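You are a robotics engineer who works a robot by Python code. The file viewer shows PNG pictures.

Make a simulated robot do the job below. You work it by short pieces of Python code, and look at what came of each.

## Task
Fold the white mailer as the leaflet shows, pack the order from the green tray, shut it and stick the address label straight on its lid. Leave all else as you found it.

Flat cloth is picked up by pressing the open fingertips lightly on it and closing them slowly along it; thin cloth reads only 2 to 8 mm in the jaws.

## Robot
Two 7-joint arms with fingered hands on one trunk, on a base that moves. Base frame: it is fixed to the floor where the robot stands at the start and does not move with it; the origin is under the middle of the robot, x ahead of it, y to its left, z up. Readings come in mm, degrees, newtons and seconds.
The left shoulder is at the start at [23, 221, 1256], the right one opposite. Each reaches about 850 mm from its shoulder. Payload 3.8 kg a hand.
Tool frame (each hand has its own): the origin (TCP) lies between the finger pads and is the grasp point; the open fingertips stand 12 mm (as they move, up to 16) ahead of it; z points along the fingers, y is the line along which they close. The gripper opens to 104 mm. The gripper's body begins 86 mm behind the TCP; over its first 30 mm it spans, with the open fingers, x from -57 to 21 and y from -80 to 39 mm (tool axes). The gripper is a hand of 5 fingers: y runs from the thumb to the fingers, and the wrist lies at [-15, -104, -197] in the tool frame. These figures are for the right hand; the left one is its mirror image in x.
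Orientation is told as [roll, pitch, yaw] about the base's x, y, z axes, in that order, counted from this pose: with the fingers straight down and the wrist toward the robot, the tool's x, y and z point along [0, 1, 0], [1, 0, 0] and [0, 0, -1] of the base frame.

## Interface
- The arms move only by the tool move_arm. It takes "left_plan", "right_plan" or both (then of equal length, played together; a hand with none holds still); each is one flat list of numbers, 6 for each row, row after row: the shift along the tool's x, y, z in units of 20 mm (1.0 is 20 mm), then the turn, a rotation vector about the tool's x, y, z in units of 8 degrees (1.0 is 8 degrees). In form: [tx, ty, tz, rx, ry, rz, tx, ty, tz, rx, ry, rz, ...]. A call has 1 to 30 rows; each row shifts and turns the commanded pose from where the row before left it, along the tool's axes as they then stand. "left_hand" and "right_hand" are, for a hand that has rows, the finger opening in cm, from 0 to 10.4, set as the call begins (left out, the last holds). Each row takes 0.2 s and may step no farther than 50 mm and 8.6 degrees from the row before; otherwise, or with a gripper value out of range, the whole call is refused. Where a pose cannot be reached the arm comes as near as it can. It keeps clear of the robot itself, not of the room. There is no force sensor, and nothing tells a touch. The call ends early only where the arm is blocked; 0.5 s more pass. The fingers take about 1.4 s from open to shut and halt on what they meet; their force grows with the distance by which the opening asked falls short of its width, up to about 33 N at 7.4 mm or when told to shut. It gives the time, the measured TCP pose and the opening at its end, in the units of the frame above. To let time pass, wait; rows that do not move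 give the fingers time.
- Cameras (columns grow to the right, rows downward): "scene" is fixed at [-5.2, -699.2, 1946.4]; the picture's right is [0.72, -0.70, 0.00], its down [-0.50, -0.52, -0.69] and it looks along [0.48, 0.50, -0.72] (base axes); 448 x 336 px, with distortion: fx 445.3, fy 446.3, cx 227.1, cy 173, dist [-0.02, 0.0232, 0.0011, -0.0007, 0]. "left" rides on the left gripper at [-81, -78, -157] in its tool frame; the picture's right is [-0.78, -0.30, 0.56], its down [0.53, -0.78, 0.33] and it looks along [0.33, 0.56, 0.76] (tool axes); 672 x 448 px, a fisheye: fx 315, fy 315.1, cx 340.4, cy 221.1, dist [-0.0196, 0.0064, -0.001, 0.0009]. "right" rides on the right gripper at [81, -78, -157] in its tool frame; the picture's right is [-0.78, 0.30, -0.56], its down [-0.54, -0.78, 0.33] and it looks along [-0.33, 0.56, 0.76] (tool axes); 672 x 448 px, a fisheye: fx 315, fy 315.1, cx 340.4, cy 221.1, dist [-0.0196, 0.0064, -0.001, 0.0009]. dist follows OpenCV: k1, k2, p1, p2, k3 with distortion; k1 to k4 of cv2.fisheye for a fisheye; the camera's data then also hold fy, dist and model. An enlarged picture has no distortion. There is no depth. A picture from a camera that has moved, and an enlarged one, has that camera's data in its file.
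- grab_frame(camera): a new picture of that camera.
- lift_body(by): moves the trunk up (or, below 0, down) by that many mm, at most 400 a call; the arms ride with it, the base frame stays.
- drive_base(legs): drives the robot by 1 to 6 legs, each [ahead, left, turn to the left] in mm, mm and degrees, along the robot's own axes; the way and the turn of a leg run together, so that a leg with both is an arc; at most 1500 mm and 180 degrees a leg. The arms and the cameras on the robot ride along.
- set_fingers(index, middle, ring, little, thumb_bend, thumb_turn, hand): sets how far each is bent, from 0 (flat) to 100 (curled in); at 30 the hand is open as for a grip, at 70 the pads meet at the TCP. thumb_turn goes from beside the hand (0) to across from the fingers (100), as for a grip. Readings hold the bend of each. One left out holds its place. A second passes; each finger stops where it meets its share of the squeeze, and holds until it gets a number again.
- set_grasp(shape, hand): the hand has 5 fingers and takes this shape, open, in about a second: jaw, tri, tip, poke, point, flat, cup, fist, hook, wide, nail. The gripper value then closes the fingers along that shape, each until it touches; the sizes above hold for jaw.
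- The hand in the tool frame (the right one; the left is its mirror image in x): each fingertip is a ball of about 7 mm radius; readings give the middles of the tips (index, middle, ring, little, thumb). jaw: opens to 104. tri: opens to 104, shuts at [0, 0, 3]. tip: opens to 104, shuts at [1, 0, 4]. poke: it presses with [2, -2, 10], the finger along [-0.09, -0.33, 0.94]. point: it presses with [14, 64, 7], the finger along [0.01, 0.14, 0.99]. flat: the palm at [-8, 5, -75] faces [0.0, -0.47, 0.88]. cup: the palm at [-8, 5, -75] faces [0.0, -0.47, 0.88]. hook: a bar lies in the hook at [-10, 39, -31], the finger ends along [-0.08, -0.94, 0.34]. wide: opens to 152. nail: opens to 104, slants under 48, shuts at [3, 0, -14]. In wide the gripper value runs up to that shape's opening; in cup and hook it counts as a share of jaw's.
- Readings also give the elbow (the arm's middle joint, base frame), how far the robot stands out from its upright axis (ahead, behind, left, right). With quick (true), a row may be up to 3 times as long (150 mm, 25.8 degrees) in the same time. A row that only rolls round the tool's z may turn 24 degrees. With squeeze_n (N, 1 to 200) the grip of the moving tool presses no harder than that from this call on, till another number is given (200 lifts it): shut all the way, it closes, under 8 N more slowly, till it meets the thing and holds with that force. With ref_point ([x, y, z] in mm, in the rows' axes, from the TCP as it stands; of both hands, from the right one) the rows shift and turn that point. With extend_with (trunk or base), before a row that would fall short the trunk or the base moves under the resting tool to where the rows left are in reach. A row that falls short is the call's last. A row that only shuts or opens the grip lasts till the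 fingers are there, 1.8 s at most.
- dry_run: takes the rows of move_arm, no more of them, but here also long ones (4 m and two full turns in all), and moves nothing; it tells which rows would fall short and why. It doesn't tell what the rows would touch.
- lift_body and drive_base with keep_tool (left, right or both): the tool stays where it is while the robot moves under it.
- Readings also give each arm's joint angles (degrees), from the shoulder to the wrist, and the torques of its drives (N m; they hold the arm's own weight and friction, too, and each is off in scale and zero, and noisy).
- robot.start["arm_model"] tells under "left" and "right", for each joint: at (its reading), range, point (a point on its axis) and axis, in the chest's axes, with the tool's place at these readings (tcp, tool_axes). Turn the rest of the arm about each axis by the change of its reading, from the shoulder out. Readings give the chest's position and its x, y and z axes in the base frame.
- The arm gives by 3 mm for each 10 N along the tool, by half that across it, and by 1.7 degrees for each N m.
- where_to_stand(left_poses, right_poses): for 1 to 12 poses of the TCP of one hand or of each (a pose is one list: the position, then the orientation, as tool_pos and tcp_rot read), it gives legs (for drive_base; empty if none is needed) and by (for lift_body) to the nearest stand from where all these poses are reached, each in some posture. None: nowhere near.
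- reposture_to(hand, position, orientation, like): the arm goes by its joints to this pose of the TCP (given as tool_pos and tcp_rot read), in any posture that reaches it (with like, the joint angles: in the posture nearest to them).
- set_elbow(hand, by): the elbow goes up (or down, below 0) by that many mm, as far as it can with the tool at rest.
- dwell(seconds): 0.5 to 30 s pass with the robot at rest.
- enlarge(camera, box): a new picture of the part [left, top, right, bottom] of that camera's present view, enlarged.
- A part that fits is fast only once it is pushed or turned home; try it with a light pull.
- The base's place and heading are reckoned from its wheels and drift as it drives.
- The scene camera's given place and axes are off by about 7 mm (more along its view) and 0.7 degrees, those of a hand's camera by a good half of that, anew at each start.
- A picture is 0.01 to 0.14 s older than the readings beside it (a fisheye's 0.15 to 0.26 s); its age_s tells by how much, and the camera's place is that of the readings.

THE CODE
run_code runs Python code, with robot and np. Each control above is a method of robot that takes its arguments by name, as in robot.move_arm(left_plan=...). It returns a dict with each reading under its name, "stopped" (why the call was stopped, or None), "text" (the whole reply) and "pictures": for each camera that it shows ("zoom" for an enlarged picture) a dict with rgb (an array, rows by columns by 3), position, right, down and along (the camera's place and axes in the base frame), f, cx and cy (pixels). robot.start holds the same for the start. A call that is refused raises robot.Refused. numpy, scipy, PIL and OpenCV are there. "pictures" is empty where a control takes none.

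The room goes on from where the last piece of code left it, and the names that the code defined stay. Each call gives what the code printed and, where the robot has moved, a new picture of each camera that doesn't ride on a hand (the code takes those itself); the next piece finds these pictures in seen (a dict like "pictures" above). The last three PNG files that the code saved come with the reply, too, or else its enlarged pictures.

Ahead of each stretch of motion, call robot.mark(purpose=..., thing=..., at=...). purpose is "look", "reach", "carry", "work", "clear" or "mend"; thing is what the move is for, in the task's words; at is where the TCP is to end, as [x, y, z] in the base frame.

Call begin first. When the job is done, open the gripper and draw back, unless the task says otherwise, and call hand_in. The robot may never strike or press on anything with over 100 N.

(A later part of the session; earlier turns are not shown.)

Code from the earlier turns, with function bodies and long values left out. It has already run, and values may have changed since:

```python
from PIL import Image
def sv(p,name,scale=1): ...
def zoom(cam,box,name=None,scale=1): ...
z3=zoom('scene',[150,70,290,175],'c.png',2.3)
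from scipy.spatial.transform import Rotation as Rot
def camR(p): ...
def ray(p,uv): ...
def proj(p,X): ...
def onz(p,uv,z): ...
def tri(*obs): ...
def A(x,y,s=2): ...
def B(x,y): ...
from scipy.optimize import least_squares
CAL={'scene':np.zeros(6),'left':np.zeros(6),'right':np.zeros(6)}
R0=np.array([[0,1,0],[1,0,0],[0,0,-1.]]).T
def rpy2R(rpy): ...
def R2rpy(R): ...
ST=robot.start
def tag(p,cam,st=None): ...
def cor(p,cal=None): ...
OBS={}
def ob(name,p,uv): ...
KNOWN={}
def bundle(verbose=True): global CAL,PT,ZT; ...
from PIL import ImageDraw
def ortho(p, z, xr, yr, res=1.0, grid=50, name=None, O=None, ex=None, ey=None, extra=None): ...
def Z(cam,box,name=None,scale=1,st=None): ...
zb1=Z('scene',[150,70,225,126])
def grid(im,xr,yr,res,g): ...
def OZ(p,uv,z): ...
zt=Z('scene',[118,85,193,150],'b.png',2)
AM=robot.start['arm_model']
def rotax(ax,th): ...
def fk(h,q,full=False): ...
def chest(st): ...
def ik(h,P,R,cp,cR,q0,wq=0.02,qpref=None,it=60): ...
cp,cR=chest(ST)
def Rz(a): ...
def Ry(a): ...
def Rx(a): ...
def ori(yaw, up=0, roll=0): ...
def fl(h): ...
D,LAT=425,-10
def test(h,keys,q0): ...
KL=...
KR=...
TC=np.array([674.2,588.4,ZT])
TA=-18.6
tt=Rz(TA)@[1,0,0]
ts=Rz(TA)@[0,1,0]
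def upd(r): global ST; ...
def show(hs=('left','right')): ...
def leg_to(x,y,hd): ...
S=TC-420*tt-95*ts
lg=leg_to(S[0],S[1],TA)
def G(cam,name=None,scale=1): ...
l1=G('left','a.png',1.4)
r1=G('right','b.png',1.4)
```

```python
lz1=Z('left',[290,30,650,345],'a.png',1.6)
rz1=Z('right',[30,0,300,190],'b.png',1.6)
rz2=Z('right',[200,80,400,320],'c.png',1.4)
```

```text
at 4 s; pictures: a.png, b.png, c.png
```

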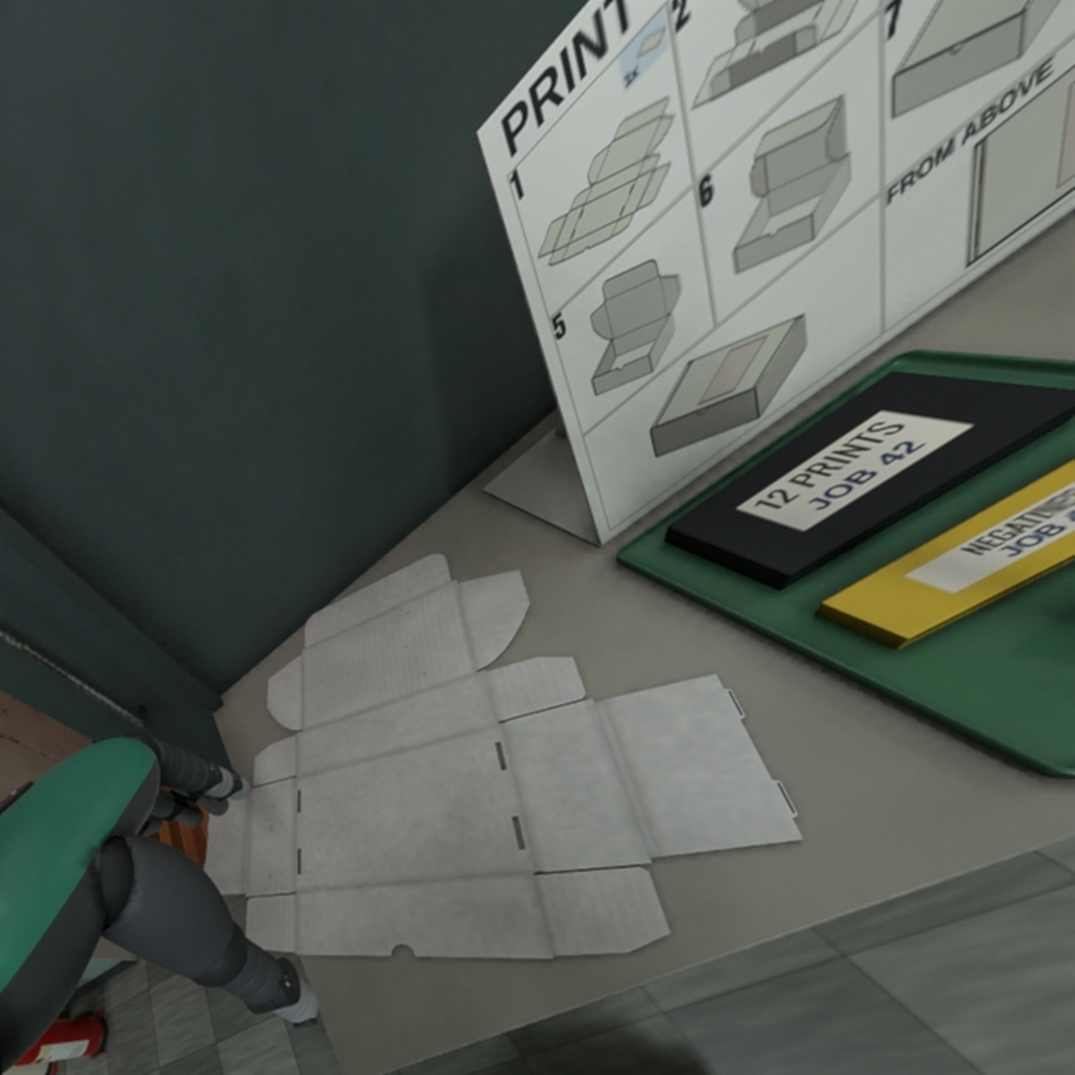

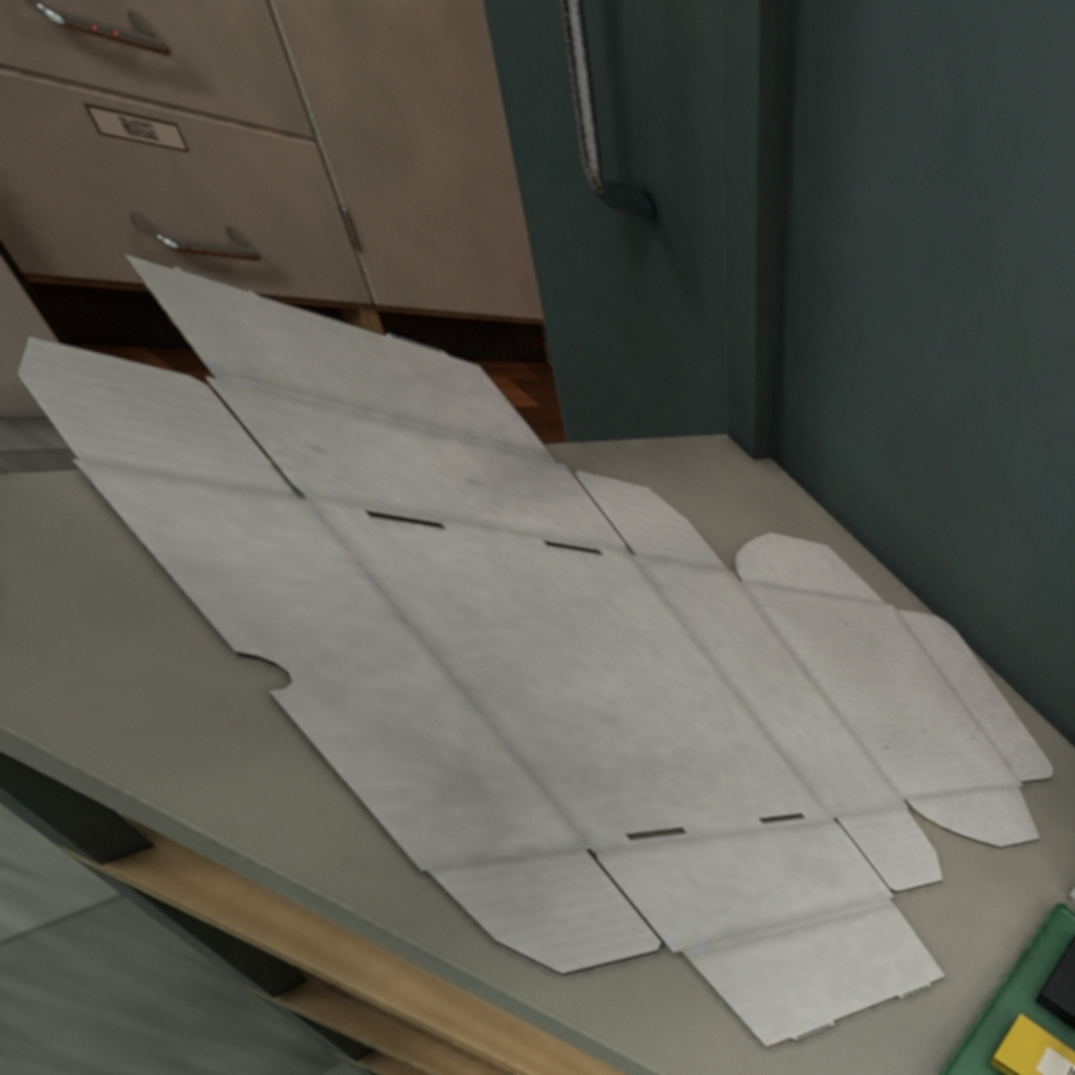

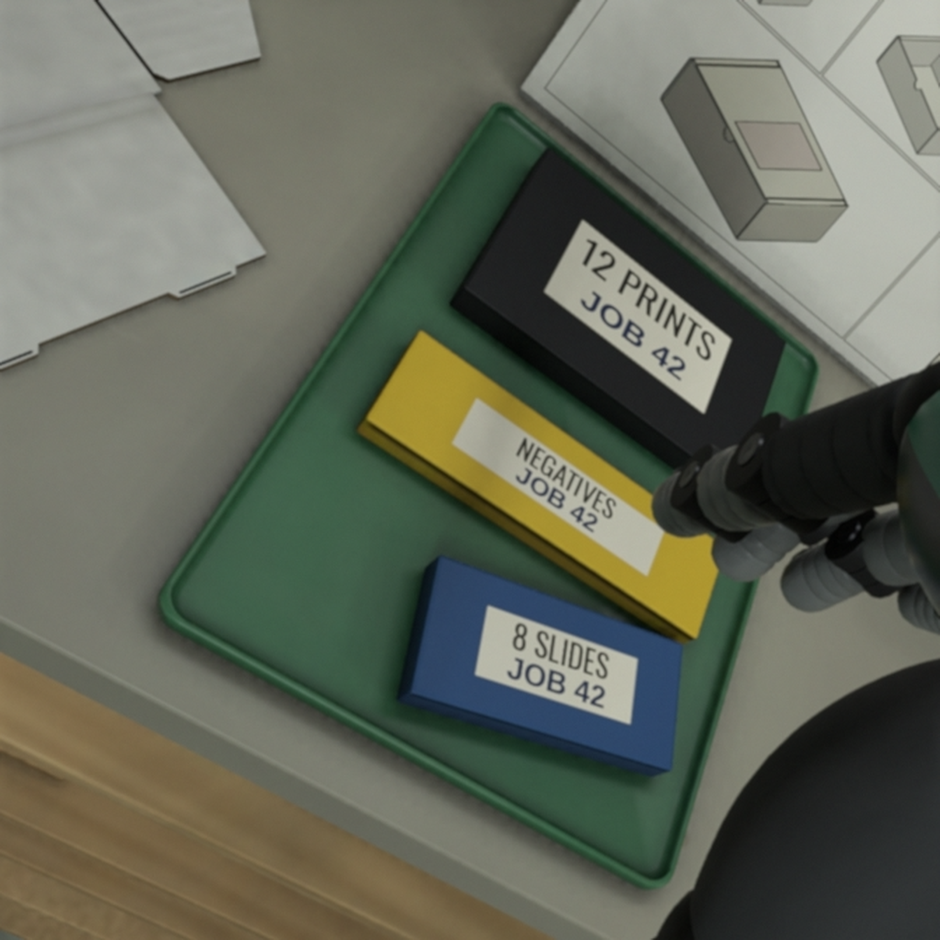

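```python
ODO={0:np.zeros(3),1:np.zeros(3)}; CUR=1
ODC={0:np.zeros(3),1:np.array([257.,637,0])}
for p in (l1,r1,lz1,rz1,rz2): p['odo']=1
_tag=tag
def tag(p,cam,st=None):
    _tag(p,cam,st); p['odo']=0 if cam=='scene' else CUR; return p
def odoT(g,odo=None):
    o=(odo or ODO)[g]; R=Rz(o[2]); c=ODC[g]; return R, c+np.array([o[0],o[1],0])-R@c
def cor(p,cal=None,odo=None):
    c=(cal or CAL)[p['cam']]; q=dict(p); Rt=p['Rt']
    dR=Rot.from_rotvec(Rt@np.radians(c[3:])).as_matrix(); R=dR@camR(p)
    pos=np.array(p['position'])+Rt@c[:3]
    Ro,to=odoT(p.get('odo',0),odo)
    q['position']=Ro@pos+to; q['right'],q['down'],q['along']=(Ro@R).T
    return q
def C6(x,y): return A(x,y,1.6)
def C22(x,y): return A(x,y,2.2)
def C23(x,y): return A(x,y,2.3)
OBS['prints lab1']=OBS['prints lab1'][:2]
for k,v in {'prints lab1':(583,220),'prints lab2':(732,338),'prints lab3':(704,413),'prints lab4':(544,291),'prints c1':(551,148),'neg1':(421,331),'neg4':(366,420),'neg3':(697,637),'sl1':(441,556),'sl2':(683,646),'sl3':(670,769),'sl4':(409,694),'blank':(266,254),'leaf':(522,89)}.items(): ob(k,rz2,B(*v))
for k,v in {'prints lab1':(737,509),'prints lab2':(883,410),'prints lab3':(974,424),'prints lab4':(804,531),'prints c1':(667,527),'neg1':(821,601),'neg4':(904,640),'blank':(717,675),'lidwing':(520,571)}.items(): ob(k,lz1,C6(*v))
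ob('blank',rz1,C6(944,976)); ob('lidwing',rz1,C6(1039,838))
for k,(l,r_,s) in {'wRf':((802,840),(766,1044),(z3,C23(148,680))),'eFR1':((669,934),(562,972),(z3,C23(40,572))),'eBR':((574,656),(942,879),(z3,C23(553,560))),
   'sLf':((299,861),(405,520),(zb1,C22(420,362))),'sLb':((299,801),(573,548),(zb1,C22(675,356))),'sRf':((518,832),(656,833),None),'sRb':((501,756),(782,818),None),
   'wLf':(None,(128,256),(zb1,C22(347,84))),'eFL1':(None,(29,338),(zb1,C22(155,228))),'wLb':(None,(479,364),(zb1,C22(768,73))),'cFL':((297,895),(302,497),(zb1,C22(301,359)))}.items():
    if l: ob(k,lz1,C6(*l))
    if r_: ob(k,rz1,C6(*r_))
    if s: ob(k,*s)
ob('tabFL',l1,B(563,575)); ob('tabFL',zt,A(154,228))
ob('tabBL',rz1,C6(727,435)); ob('tabBL',z3,C23(725,22))
TABLE=['blank','lidwing','spot','spot2','tabc','sLf','sLb','sRf','sRb','tabFL','tabBL','eBR','eFR1']
TOFF={k:1.5 for k in ['blank','lidwing','sLf','sLb','sRf','sRb','eBR','eFR1']}
def bundle(verbose=True,only=None):
    global CAL,PT,ZT,ODO
    names=[k for k in OBS if k not in KNOWN]
    X0=np.array([PT[k] if k in PT else tri(*[(cor(p),uv) for p,uv in OBS[k]])[0] for k in names])
    cams=['scene','left','right']; gs=[g for g in ODO if g]; n0=19+3*len(gs)
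    def un(x):
        od={0:np.zeros(3)}; od.update({g:x[19+3*i:22+3*i] for i,g in enumerate(gs)})
        return {c:x[6*i:6*i+6] for i,c in enumerate(cams)},x[18],od,dict(zip(names,x[n0:].reshape(-1,3)))
    byp={}
    for k in OBS:
        for p,uv in OBS[k]: byp.setdefault(id(p),[p,[],[]]); byp[id(p)][1].append(k); byp[id(p)][2].append(uv)
    def res(x):
        cal,zt,od,P=un(x); P.update(KNOWN); r=[]
        for p,ks,uvs in byp.values():
            q=cor(p,cal,od); r.append(((proj(q,[P[k] for k in ks])-np.array(uvs))/max(0.8,q['f']/900)).ravel())
        r.append([(P[k][2]-zt-TOFF.get(k,0))/0.7 for k in TABLE])
        for c,(sp,sr) in zip(cams,[(5,.45),(2.5,.25),(2.5,.25)]): r+= [cal[c][:3]/sp,cal[c][3:]/sr]
        for g in gs: r.append(od[g]/[30,30,3])
        return np.concatenate(r)
    x0=np.r_[np.concatenate([CAL[c] for c in cams]),ZT,np.concatenate([ODO[g] for g in gs]),X0.ravel()]
    s=least_squares(res,x0,loss='soft_l1',f_scale=2.)
    CAL,ZT,ODO,PT=un(s.x)
    if verbose:
        print('cost',s.cost,'ZT',ZT,'ODO',{g:np.array2string(v,precision=2) for g,v in ODO.items()})
        for c in cams: print(c,np.array2string(CAL[c],precision=2))
        for k in (only or names): print(k,PT[k],[round(float(np.linalg.norm(proj(cor(p),PT[k])[0]-uv)),1) for p,uv in OBS[k]])
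bundle()
```

```text
cost 45.71747178878339 ZT 845.8520974951617 ODO {0: '[0. 0. 0.]', 1: '[-2.87 -2.34  0.  ]'}
scene [ 1.15 -2.27  0.87 -0.07  0.77  0.18]
left [ 0.2  -1.85  2.05  0.    0.07  0.04]
right [ 0.37  1.52 -1.78 -0.03  0.23  0.16]
prints lab1 [770.4   4.2 865.6] [1.0, 0.2, 0.2, 0.9]
prints lab2 [741.2 -82.1 865.5] [0.3, 0.6, 0.6, 1.4, 0.8]
prints lab3 [692.8 -65.7 865.3] [0.7, 0.6, 1.2, 0.7, 0.3]
prints lab4 [722.4  20.4 865. ] [0.6, 0.6, 0.6, 0.4, 0.8]
prints c1 [804.2  23.7 864.3] [0.7, 0.9, 1.5, 0.7]
prints c2 [ 755.6 -117.9  863.9] [0.4, 0.5, 0.9]
prints c4 [708.7  55.9 864.2] [0.6, 0.0, 0.1]
neg1 [681.8  71.  860.8] [0.1, 0.5, 0.3, 0.2, 0.9]
neg2 [630.7 -80.9 859.9] [0.5, 0.0, 0.1]
neg3 [583.6 -66.  860.1] [0.6, 2.7, 0.8, 1.9]
neg4 [635.5  87.1 859.6] [0.8, 0.4, 0.4, 1.3, 0.9]
sl1 [587.8  52.4 862.7] [0.8, 0.2, 0.2, 0.0]
sl2 [578.6 -57.3 861.9] [0.7, 1.1, 0.6, 0.8]
sl3 [525.7 -52.6 861.7] [0.8, 0.9, 0.3, 0.7]
sl4 [535.   57.6 861.9] [0.5, 1.2, 0.7, 1.8]
blank [699.  131.4 847.7] [0.9, 0.5, 0.2, 0.4, 0.9, 0.7]
leaf [848.7  33.9 850. ] [1.1, 0.1, 0.2, 0.1]
lidwing [906.3  72.5 847.3] [0.5, 0.8, 1.9, 1.0, 0.3]
L1 [ 662.4 -322.9  921. ] [1.3, 0.6, 0.8]
L2 [ 637.8 -395.2  920.8] [0.8, 0.4, 0.3]
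L3 [ 529.2 -358.7  920.4] [1.0, 0.7, 0.7]
L4 [ 553.9 -286.   920.7] [0.9, 0.7, 1.0]
leafTR [ 859.2 -415.8 1110.7] [0.2, 0.0]
spot [ 605.2 -216.5  845.6] [0.8, 0.2, 0.5]
spot2 [ 485.7 -163.1  845.8] [0.1, 0.1]
tabc [ 416.8 -173.3  845.5] [1.6, 0.4]
fa1 [ 785.7 -266.3  911.2] [0.5, 0.1]
fa2 [ 774.  -298.9  911.3] [0.6, 0.3, 0.5]
fa3 [ 750.  -290.5  866.2] [0.6, 0.2, 0.2]
fa4 [ 760.4 -257.7  866.8] [0.5, 0.1, 0.1]
stand [ 897.  -428.7  845.9] [1.3, 0.3]
wRf [598.  224.4 849. ] [0.8, 0.6, 0.8]
eFR1 [607.1 319.9 847.4] [0.7, 0.4, 0.5]
eBR [793.5 149.5 847.7] [0.8, 0.9, 0.4]
sLf [868.9 480.1 847.2] [1.0, 0.5, 0.3]
sLb [927.4 426.7 847.3] [0.8, 0.4, 0.6]
sRf [721.2 316.2 847.5] [0.7, 0.3]
sRb [779.1 263.  847.5] [0.4, 0.2]
wLf [946.  608.4 848.6] [0.0, 1.2]
eFL1 [854.  593.1 846.6] [0.0, 0.7]
wLb [1048.3  517.3  849. ] [0.0, 0.3]
cFL [844.  508.  846.8] [0.7, 0.3, 0.1]
tabFL [677.1 588.7 845.8] [0.5, 3.3]
tabBL [1187.1  413.5  845.7] [0.3, 0.7]
at 4 s; pictures: none, as the robot has not moved
```

```python
TC=np.array([675.5,588.7,ZT]); TA=-18.7
tt=Rz(TA)@[1,0,0]; ts=Rz(TA)@[0,1,0]; RW=Rz(TA)
def w2b(X): return np.array(X,float)@RW.T+TC
def b2w(X): return (np.array(X,float)-TC)@RW
sl=np.array([PT[k] for k in ('sLf','sLb','sRf','sRb')]); c0=sl.mean(0)
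dv=(sl[0]+sl[1]-sl[2]-sl[3])/2; a=np.degrees(np.arctan2(-dv[0],dv[1])); print(c0,a,np.linalg.norm(dv),b2w(c0),a-TA)
eu=Rz(a)@[1,0,0]; ev=Rz(a)@[0,1,0]
lz2=Z('left',[420,130,640,330]); lz3=Z('left',[330,30,540,180])
def boost(im,lo=40,g=1.7): return np.clip((np.array(im).astype(float)-lo)*g,0,255).astype('uint8')
im=boost(ortho(lz2,0,(-160,160),(-280,140),0.35,0,O=c0,ex=eu,ey=ev),60,2)
grid(im,(-160,160),(-280,140),0.35,20).save('a.png')
im=boost(ortho(lz3,0,(60,370),(-200,200),0.35,0,O=c0,ex=eu,ey=ev),60,2)
grid(im,(60,370),(-200,200),0.35,20).save('b.png')
lz4=Z('left',[575,130,655,250],'c.png',1.4)
```

```text
[824.1 371.5 847.4] -42.09242424445272 220.7528248114728 [ 210.4 -158.1    1.5] -23.392424244452723
at 4 s; pictures: a.png, b.png, c.png
```

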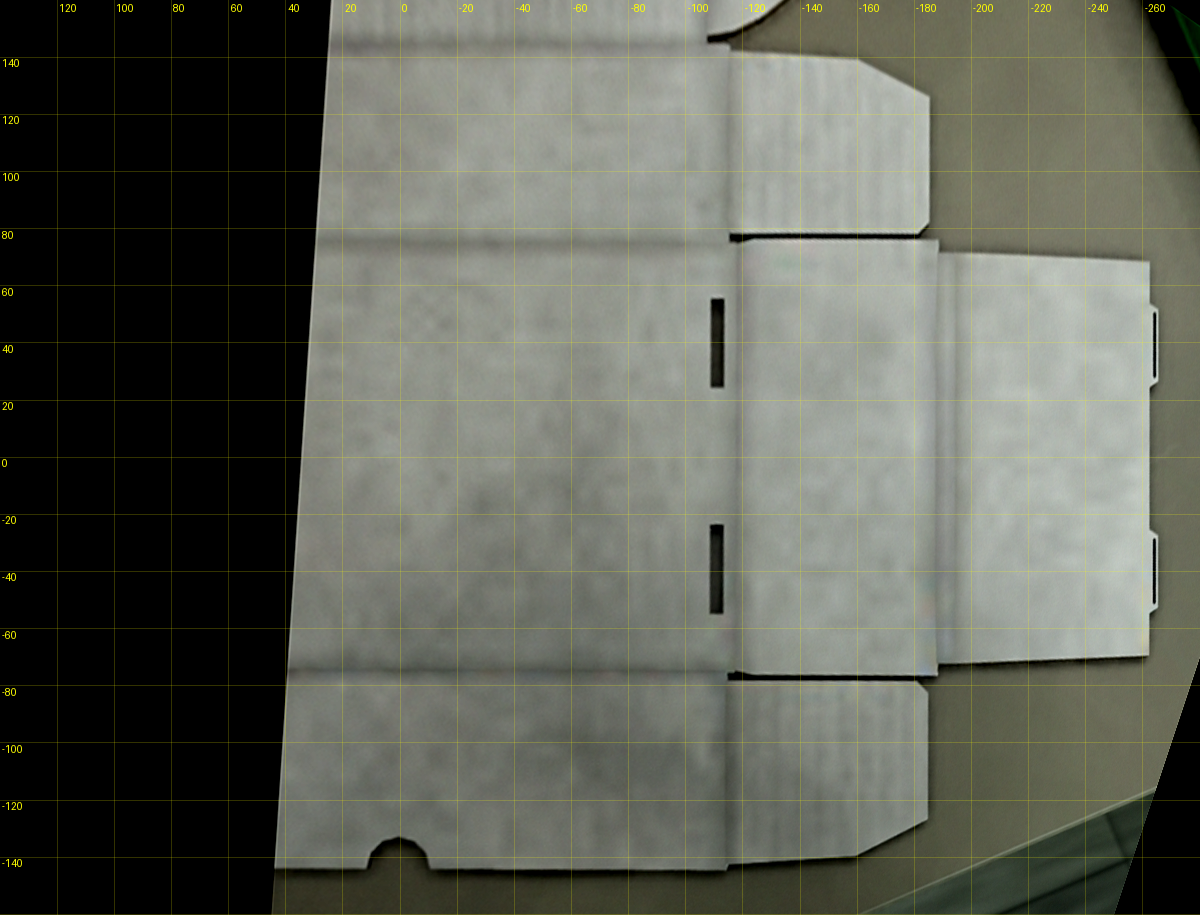

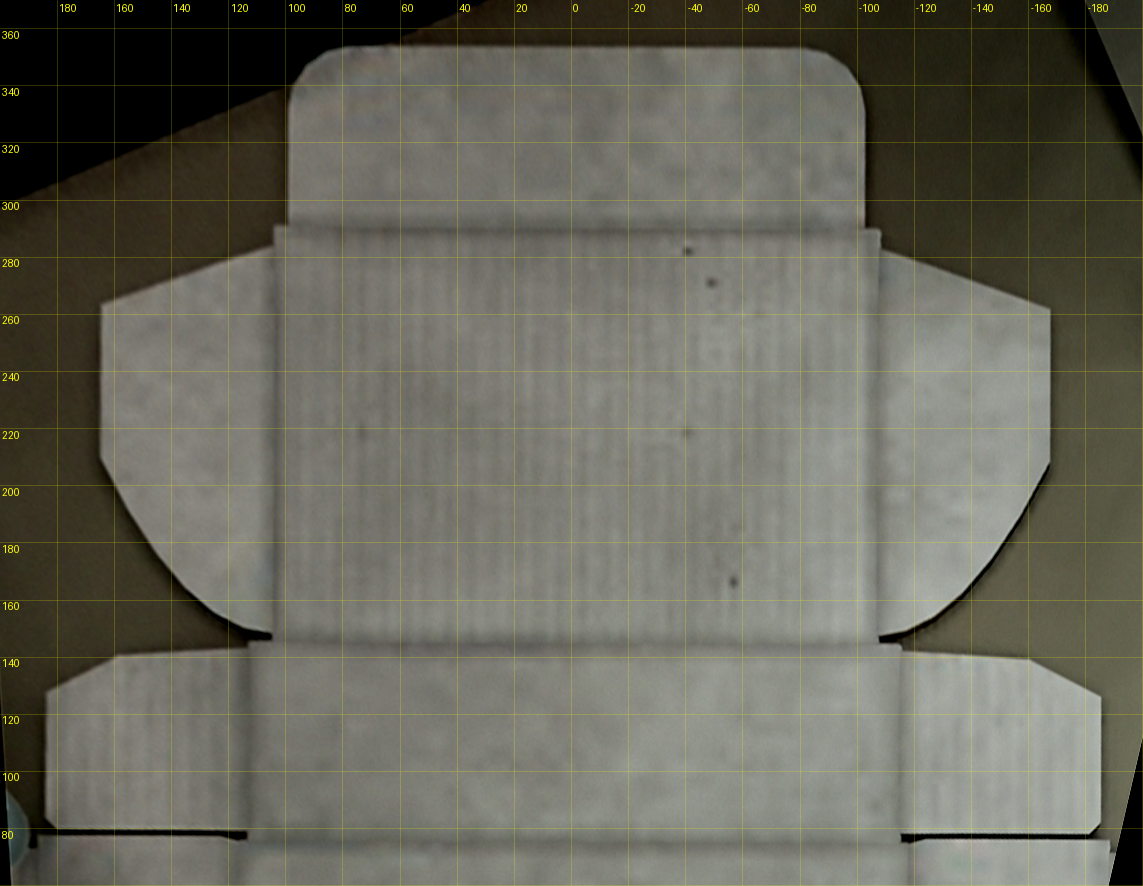

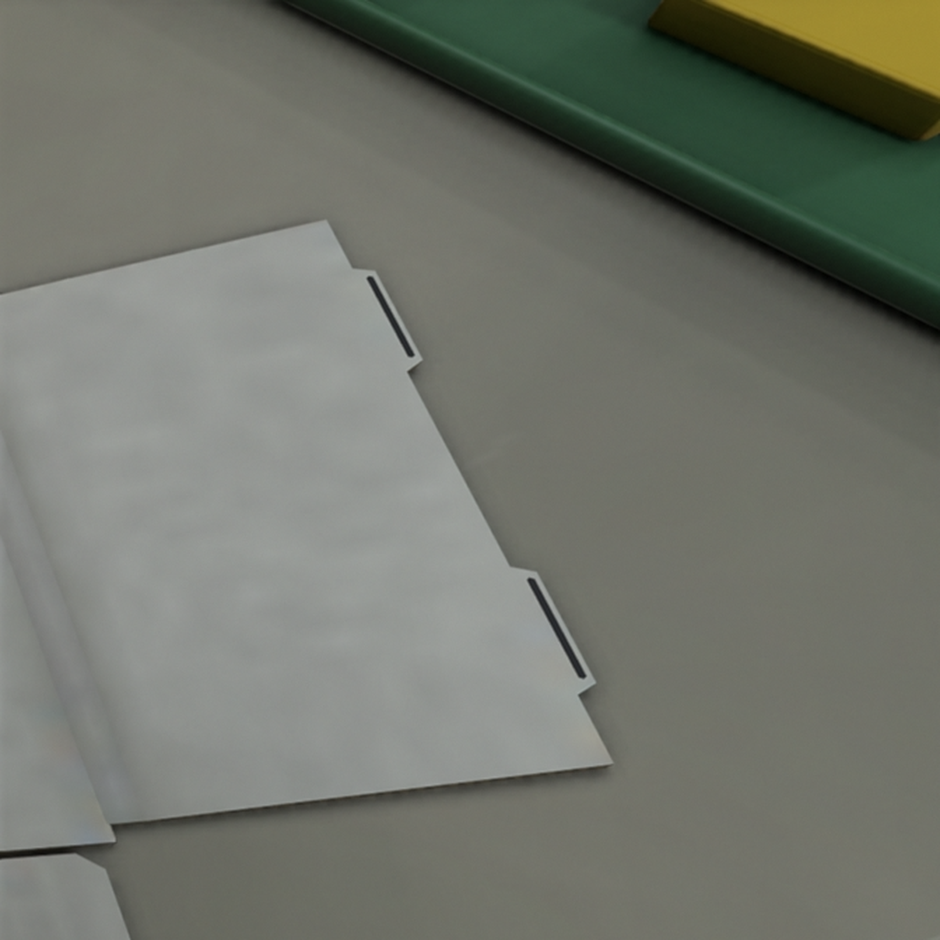

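```python
robot.mark(purpose='reach',thing='white mailer',at=[830.,310.,900.])
upd(robot.set_grasp(shape='flat',hand='right'))
upd(robot.set_grasp(shape='flat',hand='left'))
show()
l2=G('left','a.png',1.4)
s2=Z('scene',[90,0,200,85],'b.png',2); s3=Z('scene',[90,100,200,182],'c.png',2)
```

```text
t 6.0 stopped None base [256.9, 636.7, -18.6] chest [237.3, 646.8, 1257.8]
left [741.3, 455.8, 1085.7] [0.0, 0.0, -18.8] gap 0.0 bend [3.0, 4.0, 6.0, 7.0, 32.0, 6.0]
   q [61.6, 10.2, -50.9, 97.3, 23.9, -103.0, 53.2] tq [15.82, -1.49, 5.96, 3.01, -0.84, 0.82, 0.06]
   tips [[-10.8, 91.3, -19.3], [9.8, 101.1, -13.8], [33.1, 90.4, -16.3], [53.9, 71.0, -30.6], [-47.0, 52.1, -44.3]]
right [471.8, 86.2, 1044.9] [0.0, 0.0, -18.9] gap 0.0 bend [0.0, 0.0, 0.0, 3.0, 32.0, 0.0]
   q [-3.7, 146.7, -37.7, 120.9, 41.2, 8.9, 90.8] tq [8.19, 9.4, 1.99, -4.22, 0.09, -0.1, 0.13]
   tips [[11.1, 95.6, -24.3], [-10.8, 106.1, -20.1], [-32.2, 98.1, -23.6], [-54.9, 72.6, -32.5], [42.2, 55.4, -47.2]]
at 6 s; pictures: scene, a.png, b.png, c.png
```

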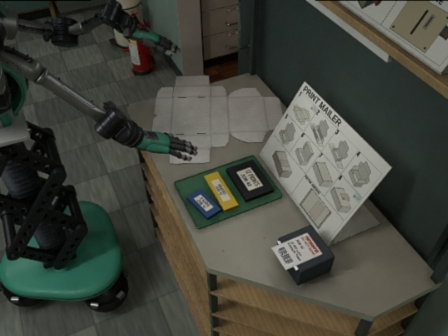

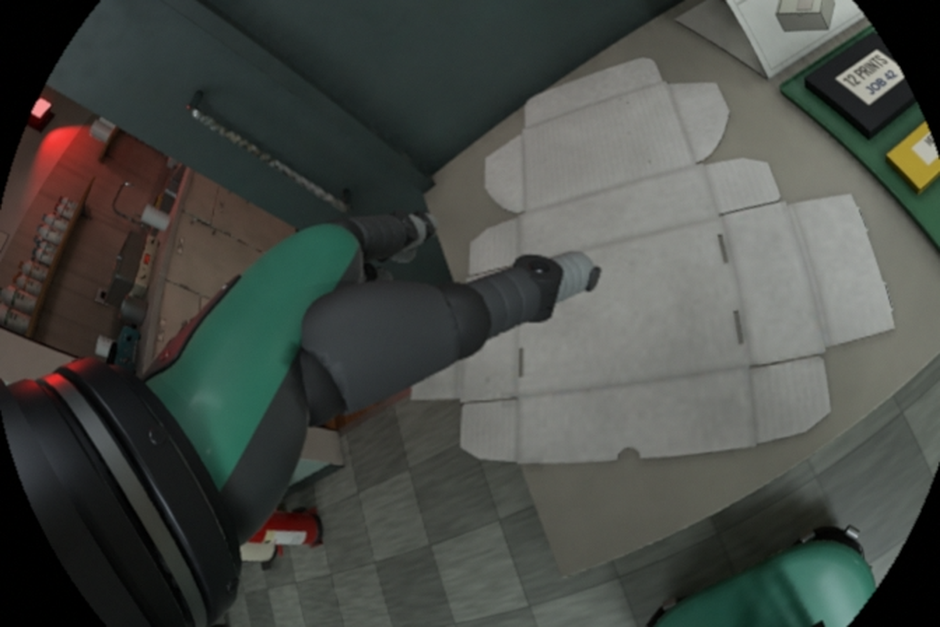

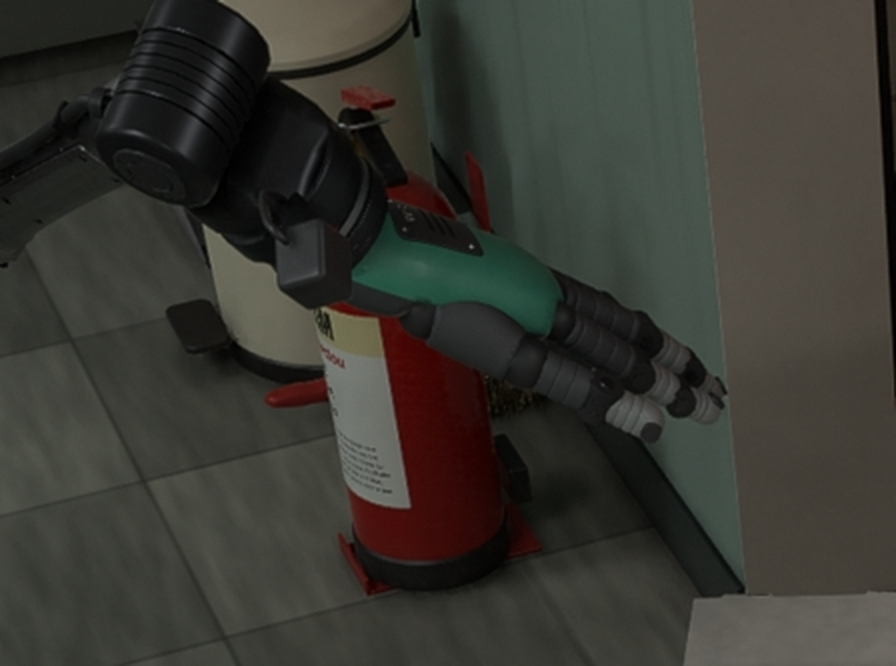

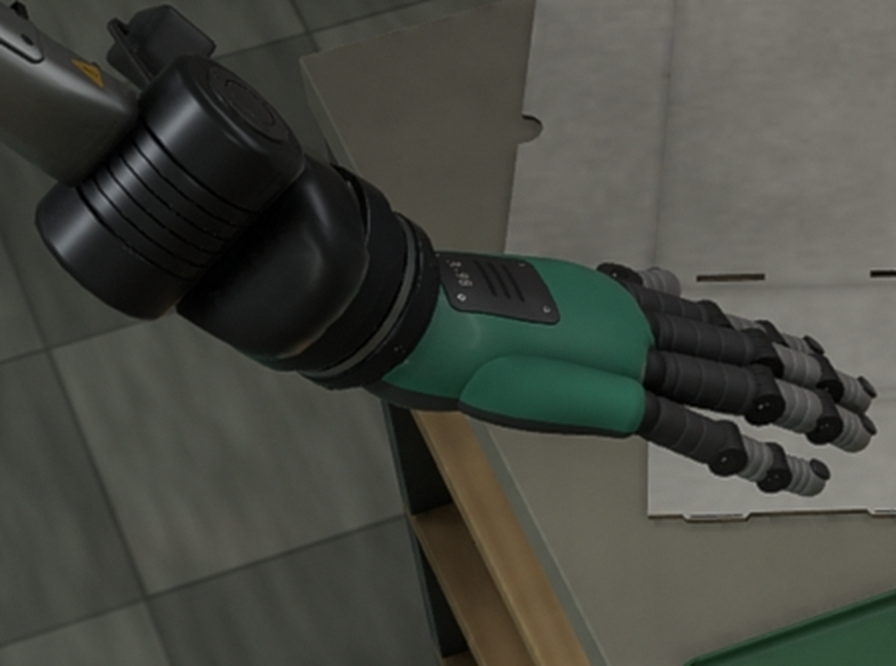

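```python
from scipy.interpolate import PchipInterpolator
from scipy.spatial.transform import Slerp
def meas(h):
    Ro,to=odoT(CUR); P=Ro@np.array(ST[h+'_tool_pos'])+to; R=Ro@rpy2R(ST[h+'_tcp_rot'])
    return b2w(P),RW.T@R
def toodo(P,R=None):
    Ro,to=odoT(CUR); Pb=Ro.T@(w2b(P)-to)
    return Pb if R is None else (Pb,Ro.T@RW@R)
def tips(h):
    P,R=meas(h); return P+np.array(ST[h+'_fingertips'])@R.T
CMD={}
def sync(*hs):
    for h in hs or ('left','right'): CMD[h]=meas(h)
sync()
def plan(h,keys,ref=(0,0,0),v=30,w=8.0,ease=True,smooth=True,n=None,start=None):
    """keys: list of (point of ref in W, R or None). returns list of (P,R) TCP poses, one per row"""
    ref=np.array(ref,float);P0,Rr=start or CMD[h];pts=[P0+Rr@ref];Rs=[Rr]
    for p,R in keys: pts.append(np.array(p,float));Rs.append(Rs[-1] if R is None else R)
    pts=np.array(pts);rs=Rot.from_matrix(np.array(Rs))
    d=np.maximum(np.linalg.norm(np.diff(pts,axis=0),axis=1)/v,np.degrees((rs[1:]*rs[:-1].inv()).magnitude())/w)+1e-4
    s=np.r_[0,np.cumsum(d)];ss=np.linspace(0,s[-1],600)
    X=PchipInterpolator(s,pts)(ss) if smooth and len(s)>2 else np.array([np.interp(ss,s,pts[:,i]) for i in range(3)]).T
    Q=Slerp(s,rs)(ss);T=X-Q.apply(ref)
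    c=np.maximum.reduce([np.linalg.norm(np.diff(X,axis=0),axis=1)/v,np.linalg.norm(np.diff(T,axis=0),axis=1)/47,np.degrees((Q[1:]*Q[:-1].inv()).magnitude())/w])+1e-9
    c=np.r_[0,np.cumsum(c)];N=max(1,int(np.ceil(c[-1]+(0.9 if ease and c[-1]>2 else 0))))
    if n: N=max(N,n)
    wt=np.ones(N)
    if ease and c[-1]>2: wt[0]=wt[-1]=0.55
    tg=np.cumsum(wt)/wt.sum()*c[-1];si=np.interp(tg,c,ss);si[-1]=s[-1]
    Xi=np.array([np.interp(si,ss,X[:,i]) for i in range(3)]).T;Qi=Slerp(s,rs)(np.minimum(si,s[-1]))
    return [(x-q.as_matrix()@ref,q.as_matrix()) for x,q in zip(Xi,Qi)]
def rows(start,poses):
    P,R=start;o=[]
    for p,r in poses:
        o+=list(R.T@(p-P)/20)+list(np.degrees(Rot.from_matrix(R.T@r).as_rotvec())/8);P,R=p,r
    return [round(float(x),5) for x in o]
def mark(purpose,thing,P): robot.mark(purpose=purpose,thing=thing,at=[round(float(x),1) for x in toodo(P)])
def pad(L,R):
    n=max(len(L or []),len(R or []))
    f=lambda a: None if not a else list(a)+[a[-1]]*(n-len(a))
    return f(L),f(R),n
def dry(L=None,R=None):
    L,R,n=pad(L,R);kw={}
    k=int(np.ceil(n/30));idx=sorted(set(list(range(k-1,n,k))+[n-1]))[-30:]
    if L: kw['left_plan']=rows(CMD['left'],[L[i] for i in idx])
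    if R: kw['right_plan']=rows(CMD['right'],[R[i] for i in idx])
    r=robot.dry_run(**kw);print('dry',n,'rows:',r['text']);return r
def go(L=None,R=None,lh=None,rh=None,purpose=None,thing='white mailer',main=None,**kw):
    L,R,n=pad(L,R)
    if purpose: mark(purpose,thing,({'left':L,'right':R}[main] if main else (L or R))[-1][0])
    for i in range(0,n,30):
        a=dict(kw)
        if L: a['left_plan']=rows(CMD['left'],L[i:i+30])
        if R: a['right_plan']=rows(CMD['right'],R[i:i+30])
        if lh is not None and i==0: a['left_hand']=lh
        if rh is not None and i==0: a['right_hand']=rh
        r=upd(robot.move_arm(**a))
        if r['stopped']:
            print('STOPPED',r['stopped']);sync(*[h for h,x in (('left',L),('right',R)) if x]);break
        if L: CMD['left']=L[i:i+30][-1]
        if R: CMD['right']=R[i:i+30][-1]
    return r
def err(h):
    P,R=meas(h);Pc,Rc=CMD[h];return P-Pc,np.degrees(Rot.from_matrix(R@Rc.T).as_rotvec())
def rep(hs=('left','right')):
    print('t',ST['t'],'stopped',ST['stopped'],'chest',ST['chest position'])
    for h in hs:
        P,R=meas(h);print(h,'W',P,R2rpy(R),'err',*err(h),'gap',ST[h+'_finger_gap'],'bend',ST[h+'_bend'])
        print('   q',ST[h+'_joint angles'],'tq',ST[h+'_joint torques']);print('   tipsW',np.round(tips(h),1).tolist())
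# ---- model of the blank
BOX=dict(t=210.4,s=-158.1,yaw=-23.7,F=0,B=0,lid=0,tuck=0,wL=0,wR=0,eFL=0,eFR=0,eBL=0,eBR=0,oL=0,oR=0,pL=0,pR=0,iL=0,iR=0)
def hinge(p,ax,a):
    R=rotax(ax,np.radians(a));M=np.eye(4);M[:3,:3]=R;M[:3,3]=np.array(p)-R@np.array(p,float);return M
def frames(b):
    M=np.eye(4);M[:3,:3]=Rz(b['yaw']);M[:3,3]=[b['t'],b['s'],1.0]
    F={'base':M};F['F']=M@hinge([-75,0,0],[0,1,0],b['F']);F['B']=M@hinge([75,0,0],[0,-1,0],b['B'])
    F['lid']=F['B']@hinge([145,0,0],[0,-1,0],b['lid']);F['tuck']=F['lid']@hinge([290,0,0],[0,-1,0],b['tuck'])
    for k,g in (('L',1),('R',-1)):
        F['w'+k]=F['lid']@hinge([0,106*g,0],[g,0,0],b['w'+k])
        F['eF'+k]=F['F']@hinge([0,114*g,0],[g,0,0],b['eF'+k]);F['eB'+k]=F['B']@hinge([0,114*g,0],[g,0,0],b['eB'+k])
        F['o'+k]=M@hinge([0,117.5*g,0],[g,0,0],b['o'+k]);F['p'+k]=F['o'+k]@hinge([0,188*g,0],[g,0,0],b['p'+k]);F['i'+k]=F['p'+k]@hinge([0,194.5*g,0],[g,0,0],b['i'+k])
    return F
POLY={'base':[(-75,-117.5),(75,-117.5),(75,117.5),(-75,117.5)],'F':[(-75,-114),(-144,-114),(-144,-11),(-133,0),(-144,11),(-144,114),(-75,114)],'B':[(75,-114),(145,-114),(145,114),(75,114)],
 'lid':[(145,-106),(290,-106),(290,106),(145,106)],'tuck':[(290,-101),(333,-101),(348,-95),(354,-80),(354,80),(348,95),(333,101),(290,101)]}
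for k,g in (('L',1),('R',-1)):
    f=lambda L:[(a,b*g) for a,b in L]
    POLY['w'+k]=f([(148,106),(150,116),(163,135),(185,153),(209,166),(263,166),(283,106)])
    ear=[(78.5,114),(78.5,180),(82,184),(126.5,184),(139.5,159),(142.5,114)]
    POLY['eB'+k]=f(ear);POLY['eF'+k]=f([(-a,b) for a,b in ear])
    POLY['o'+k]=f([(-76.5,117.5),(76.5,117.5),(76.5,188),(-76.5,188)]);POLY['p'+k]=f([(-72,188),(72,188),(72,194.5),(-72,194.5)])
    POLY['i'+k]=f([(-72,194.5),(72,194.5),(69.3,262),(54,262),(53,265),(26,265),(25,262),(-25,262),(-26,265),(-53,265),(-54,262),(-69.3,262)])
def bp(panel,u,v,z=0,b=None): return (frames(b or BOX)[panel]@[u,v,z,1])[:3]
def PW(p,X): return proj(cor(p),w2b(X))
def overlay(p,name,scale=1.5,b=None,pts=None,only=None,gain=1.0):
    im=Image.fromarray(np.clip(p['rgb']*gain,0,255).astype('uint8'));im=im.resize((int(im.width*scale),int(im.height*scale)),Image.LANCZOS);d=ImageDraw.Draw(im,'RGBA');F=frames(b or BOX)
    for k,L in POLY.items():
        if only is not None and k not in only: continue
        L=np.array(L+[L[0]],float);L=np.concatenate([np.linspace(L[i],L[i+1],8) for i in range(len(L)-1)])
        X=(F[k]@np.c_[L,np.zeros(len(L)),np.ones(len(L))].T).T[:,:3];uv=(PW(p,X)+.5)*scale-.5
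        d.line([tuple(x) for x in uv],fill=(255,0,0,150),width=1)
    if pts is not None:
        for x,y in (PW(p,pts)+.5)*scale-.5: d.ellipse([x-3,y-3,x+3,y+3],outline=(0,255,255,255))
    im.save(name)
overlay(lz1,'a.png',1.5)
rep()
FL={'left':np.array([10.8,106.1,-20.1]),'right':np.array([-10.8,106.1,-20.1])}
Lp=plan('left',[((200,20,190),ori(-25)),((255,120,60),ori(-55))],FL['left'],v=45)
Rp=plan('right',[((235,-200,70),ori(6.3,10))],FL['right'],v=45,n=len(Lp)+4)
r=dry(Lp,Rp);print(r.keys())
```

```text
t 6.0 stopped None chest [237.3, 646.8, 1257.8]
left W [ 103.  -107.9  239.8] [ 0.   0.  -0.1] err [0. 0. 0.] [0. 0. 0.] gap 0.0 bend [3.0, 4.0, 6.0, 7.0, 32.0, 6.0]
   q [61.6, 10.2, -50.9, 97.3, 23.9, -103.0, 53.2] tq [15.82, -1.49, 5.96, 3.01, -0.84, 0.82, 0.06]
   tipsW [[194.2, -118.9, 259.1], [204.1, -98.3, 253.6], [193.4, -75.0, 256.1], [174.1, -54.1, 270.4], [155.0, -155.0, 284.1]]
right W [ -33.8 -544.4  199. ] [ 0.   0.  -0.2] err [0. 0. 0.] [0. 0. 0.] gap 0.0 bend [0.0, 0.0, 0.0, 3.0, 32.0, 0.0]
   q [-3.7, 146.7, -37.7, 120.9, 41.2, 8.9, 90.8] tq [8.19, 9.4, 1.99, -4.22, 0.09, -0.1, 0.13]
   tipsW [[61.8, -533.6, 223.3], [72.3, -555.6, 219.1], [64.2, -576.9, 222.6], [38.6, -599.6, 231.5], [21.8, -502.4, 246.2]]
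dry 14 rows: right hand would fall short: row 13, 14 (row 13: joint 1, 2 at its end (1 is at the shoulder); short by 26.0 mm and 1.0 degrees; another posture of the arm reaches the last pose; with extend_with the robot looks for a place from which the rows are in reach)
left fingertips at the last pose, as now bent (base frame): [[934.0, 631.0, 905.0], [957.0, 628.0, 900.0], [975.0, 644.0, 903.0], [990.0, 669.0, 917.0], [889.0, 658.0, 931.0]]
right fingertips at the last pose, as now bent (base frame): [[833.0, 350.0, 922.0], [837.0, 326.0, 917.0], [826.0, 307.0, 922.0], [798.0, 290.0, 935.0], [805.0, 388.0, 952.0]]
dict_keys(['stopped', 'text', 'right hand would fall short', 'left fingertips at the last pose, as now bent (base frame)', 'right fingertips at the last pose, as now bent (base frame)', 'pictures'])
at 6 s; pictures: scene, a.png
```

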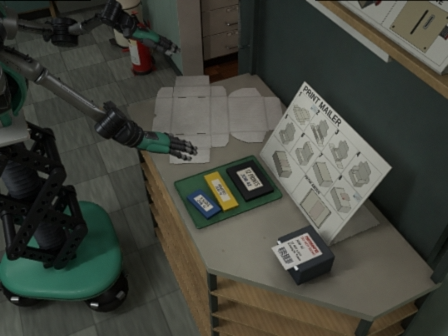

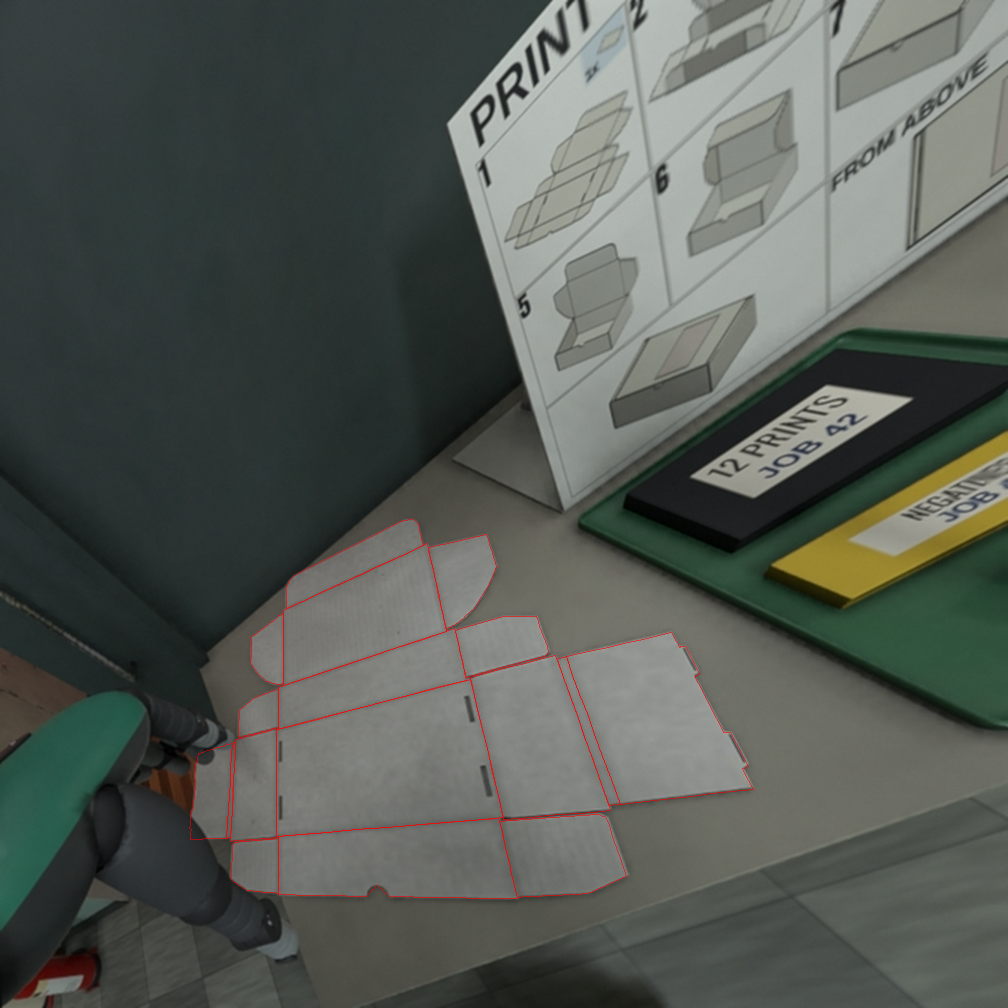

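```python
go(L=Lp,purpose='reach')
mark('reach','white mailer',np.array([160,-170,70.]))
upd(robot.set_fingers(index=12,middle=8,ring=13,little=20,thumb_bend=52,thumb_turn=97,hand='right'))
rep();print(ST['right_fingertips'])
l3=G('left','a.png',1.4)
```

```text
t 9.8 stopped None chest [237.3, 646.9, 1257.8]
left W [186.2 199.2  39. ] [  0.    0.2 -54.9] err [ 0.9 -1.5 -0.9] [0.2 0.1 0.1] gap 0.0 bend [2.0, 0.0, 0.0, 3.0, 70.0, 0.0]
   q [51.5, 33.5, -34.1, 51.2, 77.6, -68.6, -60.1] tq [16.77, 3.52, 4.87, 3.71, 0.66, 0.61, -0.06]
   tipsW [[229.5, 116.9, 59.2], [255.7, 118.7, 57.4], [268.6, 137.2, 62.2], [271.6, 170.1, 72.0], [186.6, 129.1, 86.5]]
right W [ -33.8 -544.3  199. ] [ 0.   0.  -0.1] err [-0.   0.1  0. ] [0.  0.  0.1] gap 99.2 bend [11.0, 8.0, 13.0, 20.0, 65.0, 29.0]
   q [-3.7, 146.7, -37.7, 120.9, 41.2, 8.9, 90.8] tq [8.32, 9.1, 1.77, -4.37, 0.1, -0.12, 0.13]
   tipsW [[49.0, -534.7, 209.8], [60.2, -554.9, 208.9], [49.9, -574.6, 209.8], [29.0, -595.3, 221.9], [-40.0, -467.7, 227.4]]
[[9.8, 82.8, -10.8], [-10.4, 94.0, -9.9], [-30.1, 83.8, -10.8], [-50.9, 62.9, -22.9], [76.6, -6.3, -28.4]]
at 10 s; pictures: scene, a.png
```

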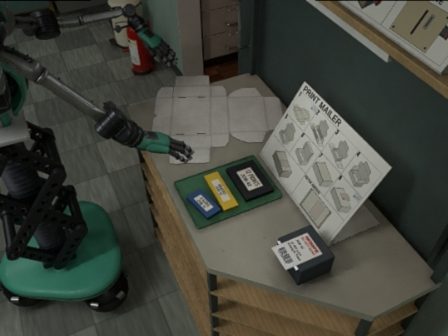

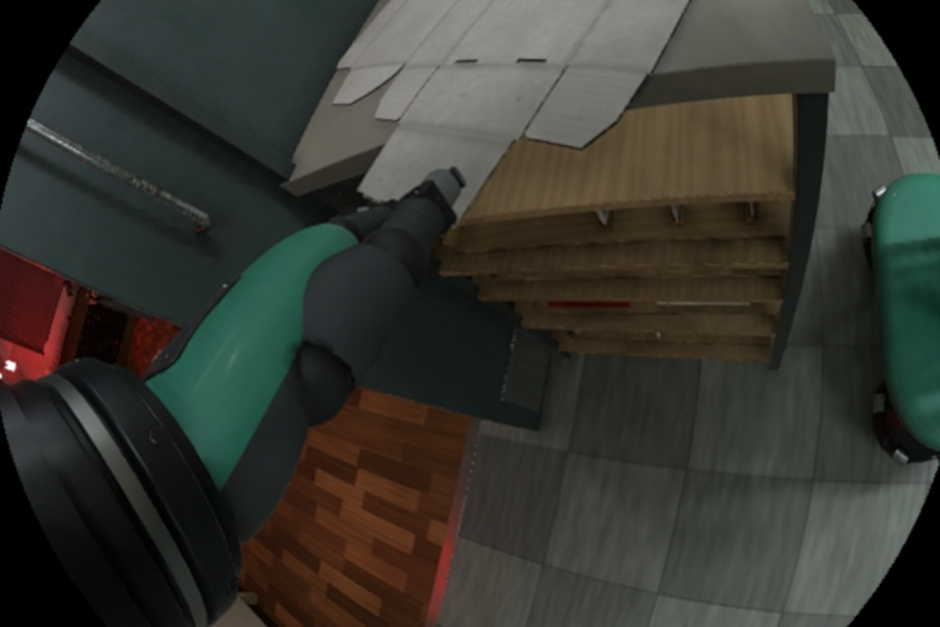

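```python
def repost(h,P,R,like):
    Pb,Rb=toodo(P,R)
    r=upd(robot.reposture_to(hand=h,position=[float(x) for x in Pb],orientation=[float(x) for x in R2rpy(Rb)],like=[float(x) for x in like]))
    CMD[h]=(np.array(P),R) if not r['stopped'] else meas(h);return r
def ikW(h,P,R,q0=None,qp=None):
    cp,cR=chest(ST);Pb,Rb=toodo(P,R);q0=ST[h+'_joint angles'] if q0 is None else q0
    return ik(h,Pb,Rb,cp,cR,q0,qpref=np.r_[25,45,-40,np.array(q0)[3:]] if qp is None else qp,it=80)
MR=np.array([-10.4,94,-9.9])
R_=ori(11.3,6);P_=bp('base',38,5,50)-R_@MR
q,ep,er,el=ikW('right',P_,R_,[32,24,-39,93,23,-78,31]);print(q,ep,er,el)
mark('reach','white mailer',P_)
r=repost('right',P_,R_,q);rep(['right']);print(ST['right_fingertips'])
r2=G('right','a.png',1.4);s2=Z('scene',[125,65,255,165],'b.png',2)
```

```text
[ 43.2  19.9 -43.   82.9  26.8 -74.2  26.5] 2.1691928285568092e-13 1.935274251522818e-14 [ 367.1  284.3 1057.1]
t 14.1 stopped None chest [237.3, 647.2, 1258.0]
right W [ 152.7 -177.3   52.3] [ 0.1  6.  11.1] err [ 0.2 -0.2  1.4] [ 0.1  0.  -0.2] gap 123.3 bend [11.0, 8.0, 13.0, 21.0, 33.0, 100.0]
   q [42.5, 19.2, -42.0, 82.9, 25.9, -74.5, 26.0] tq [15.92, 0.33, 3.51, 6.61, -0.37, 0.49, 0.13]
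   tipsW [[232.7, -151.7, 54.5], [247.4, -169.4, 52.3], [241.3, -190.6, 54.3], [226.2, -214.8, 68.5], [98.7, -185.7, 55.8]]
[[9.8, 82.8, -10.8], [-10.4, 94.0, -9.9], [-30.1, 83.8, -10.8], [-50.9, 62.9, -22.9], [2.2, -54.6, 2.3]]
at 14 s; pictures: scene, a.png, b.png
```

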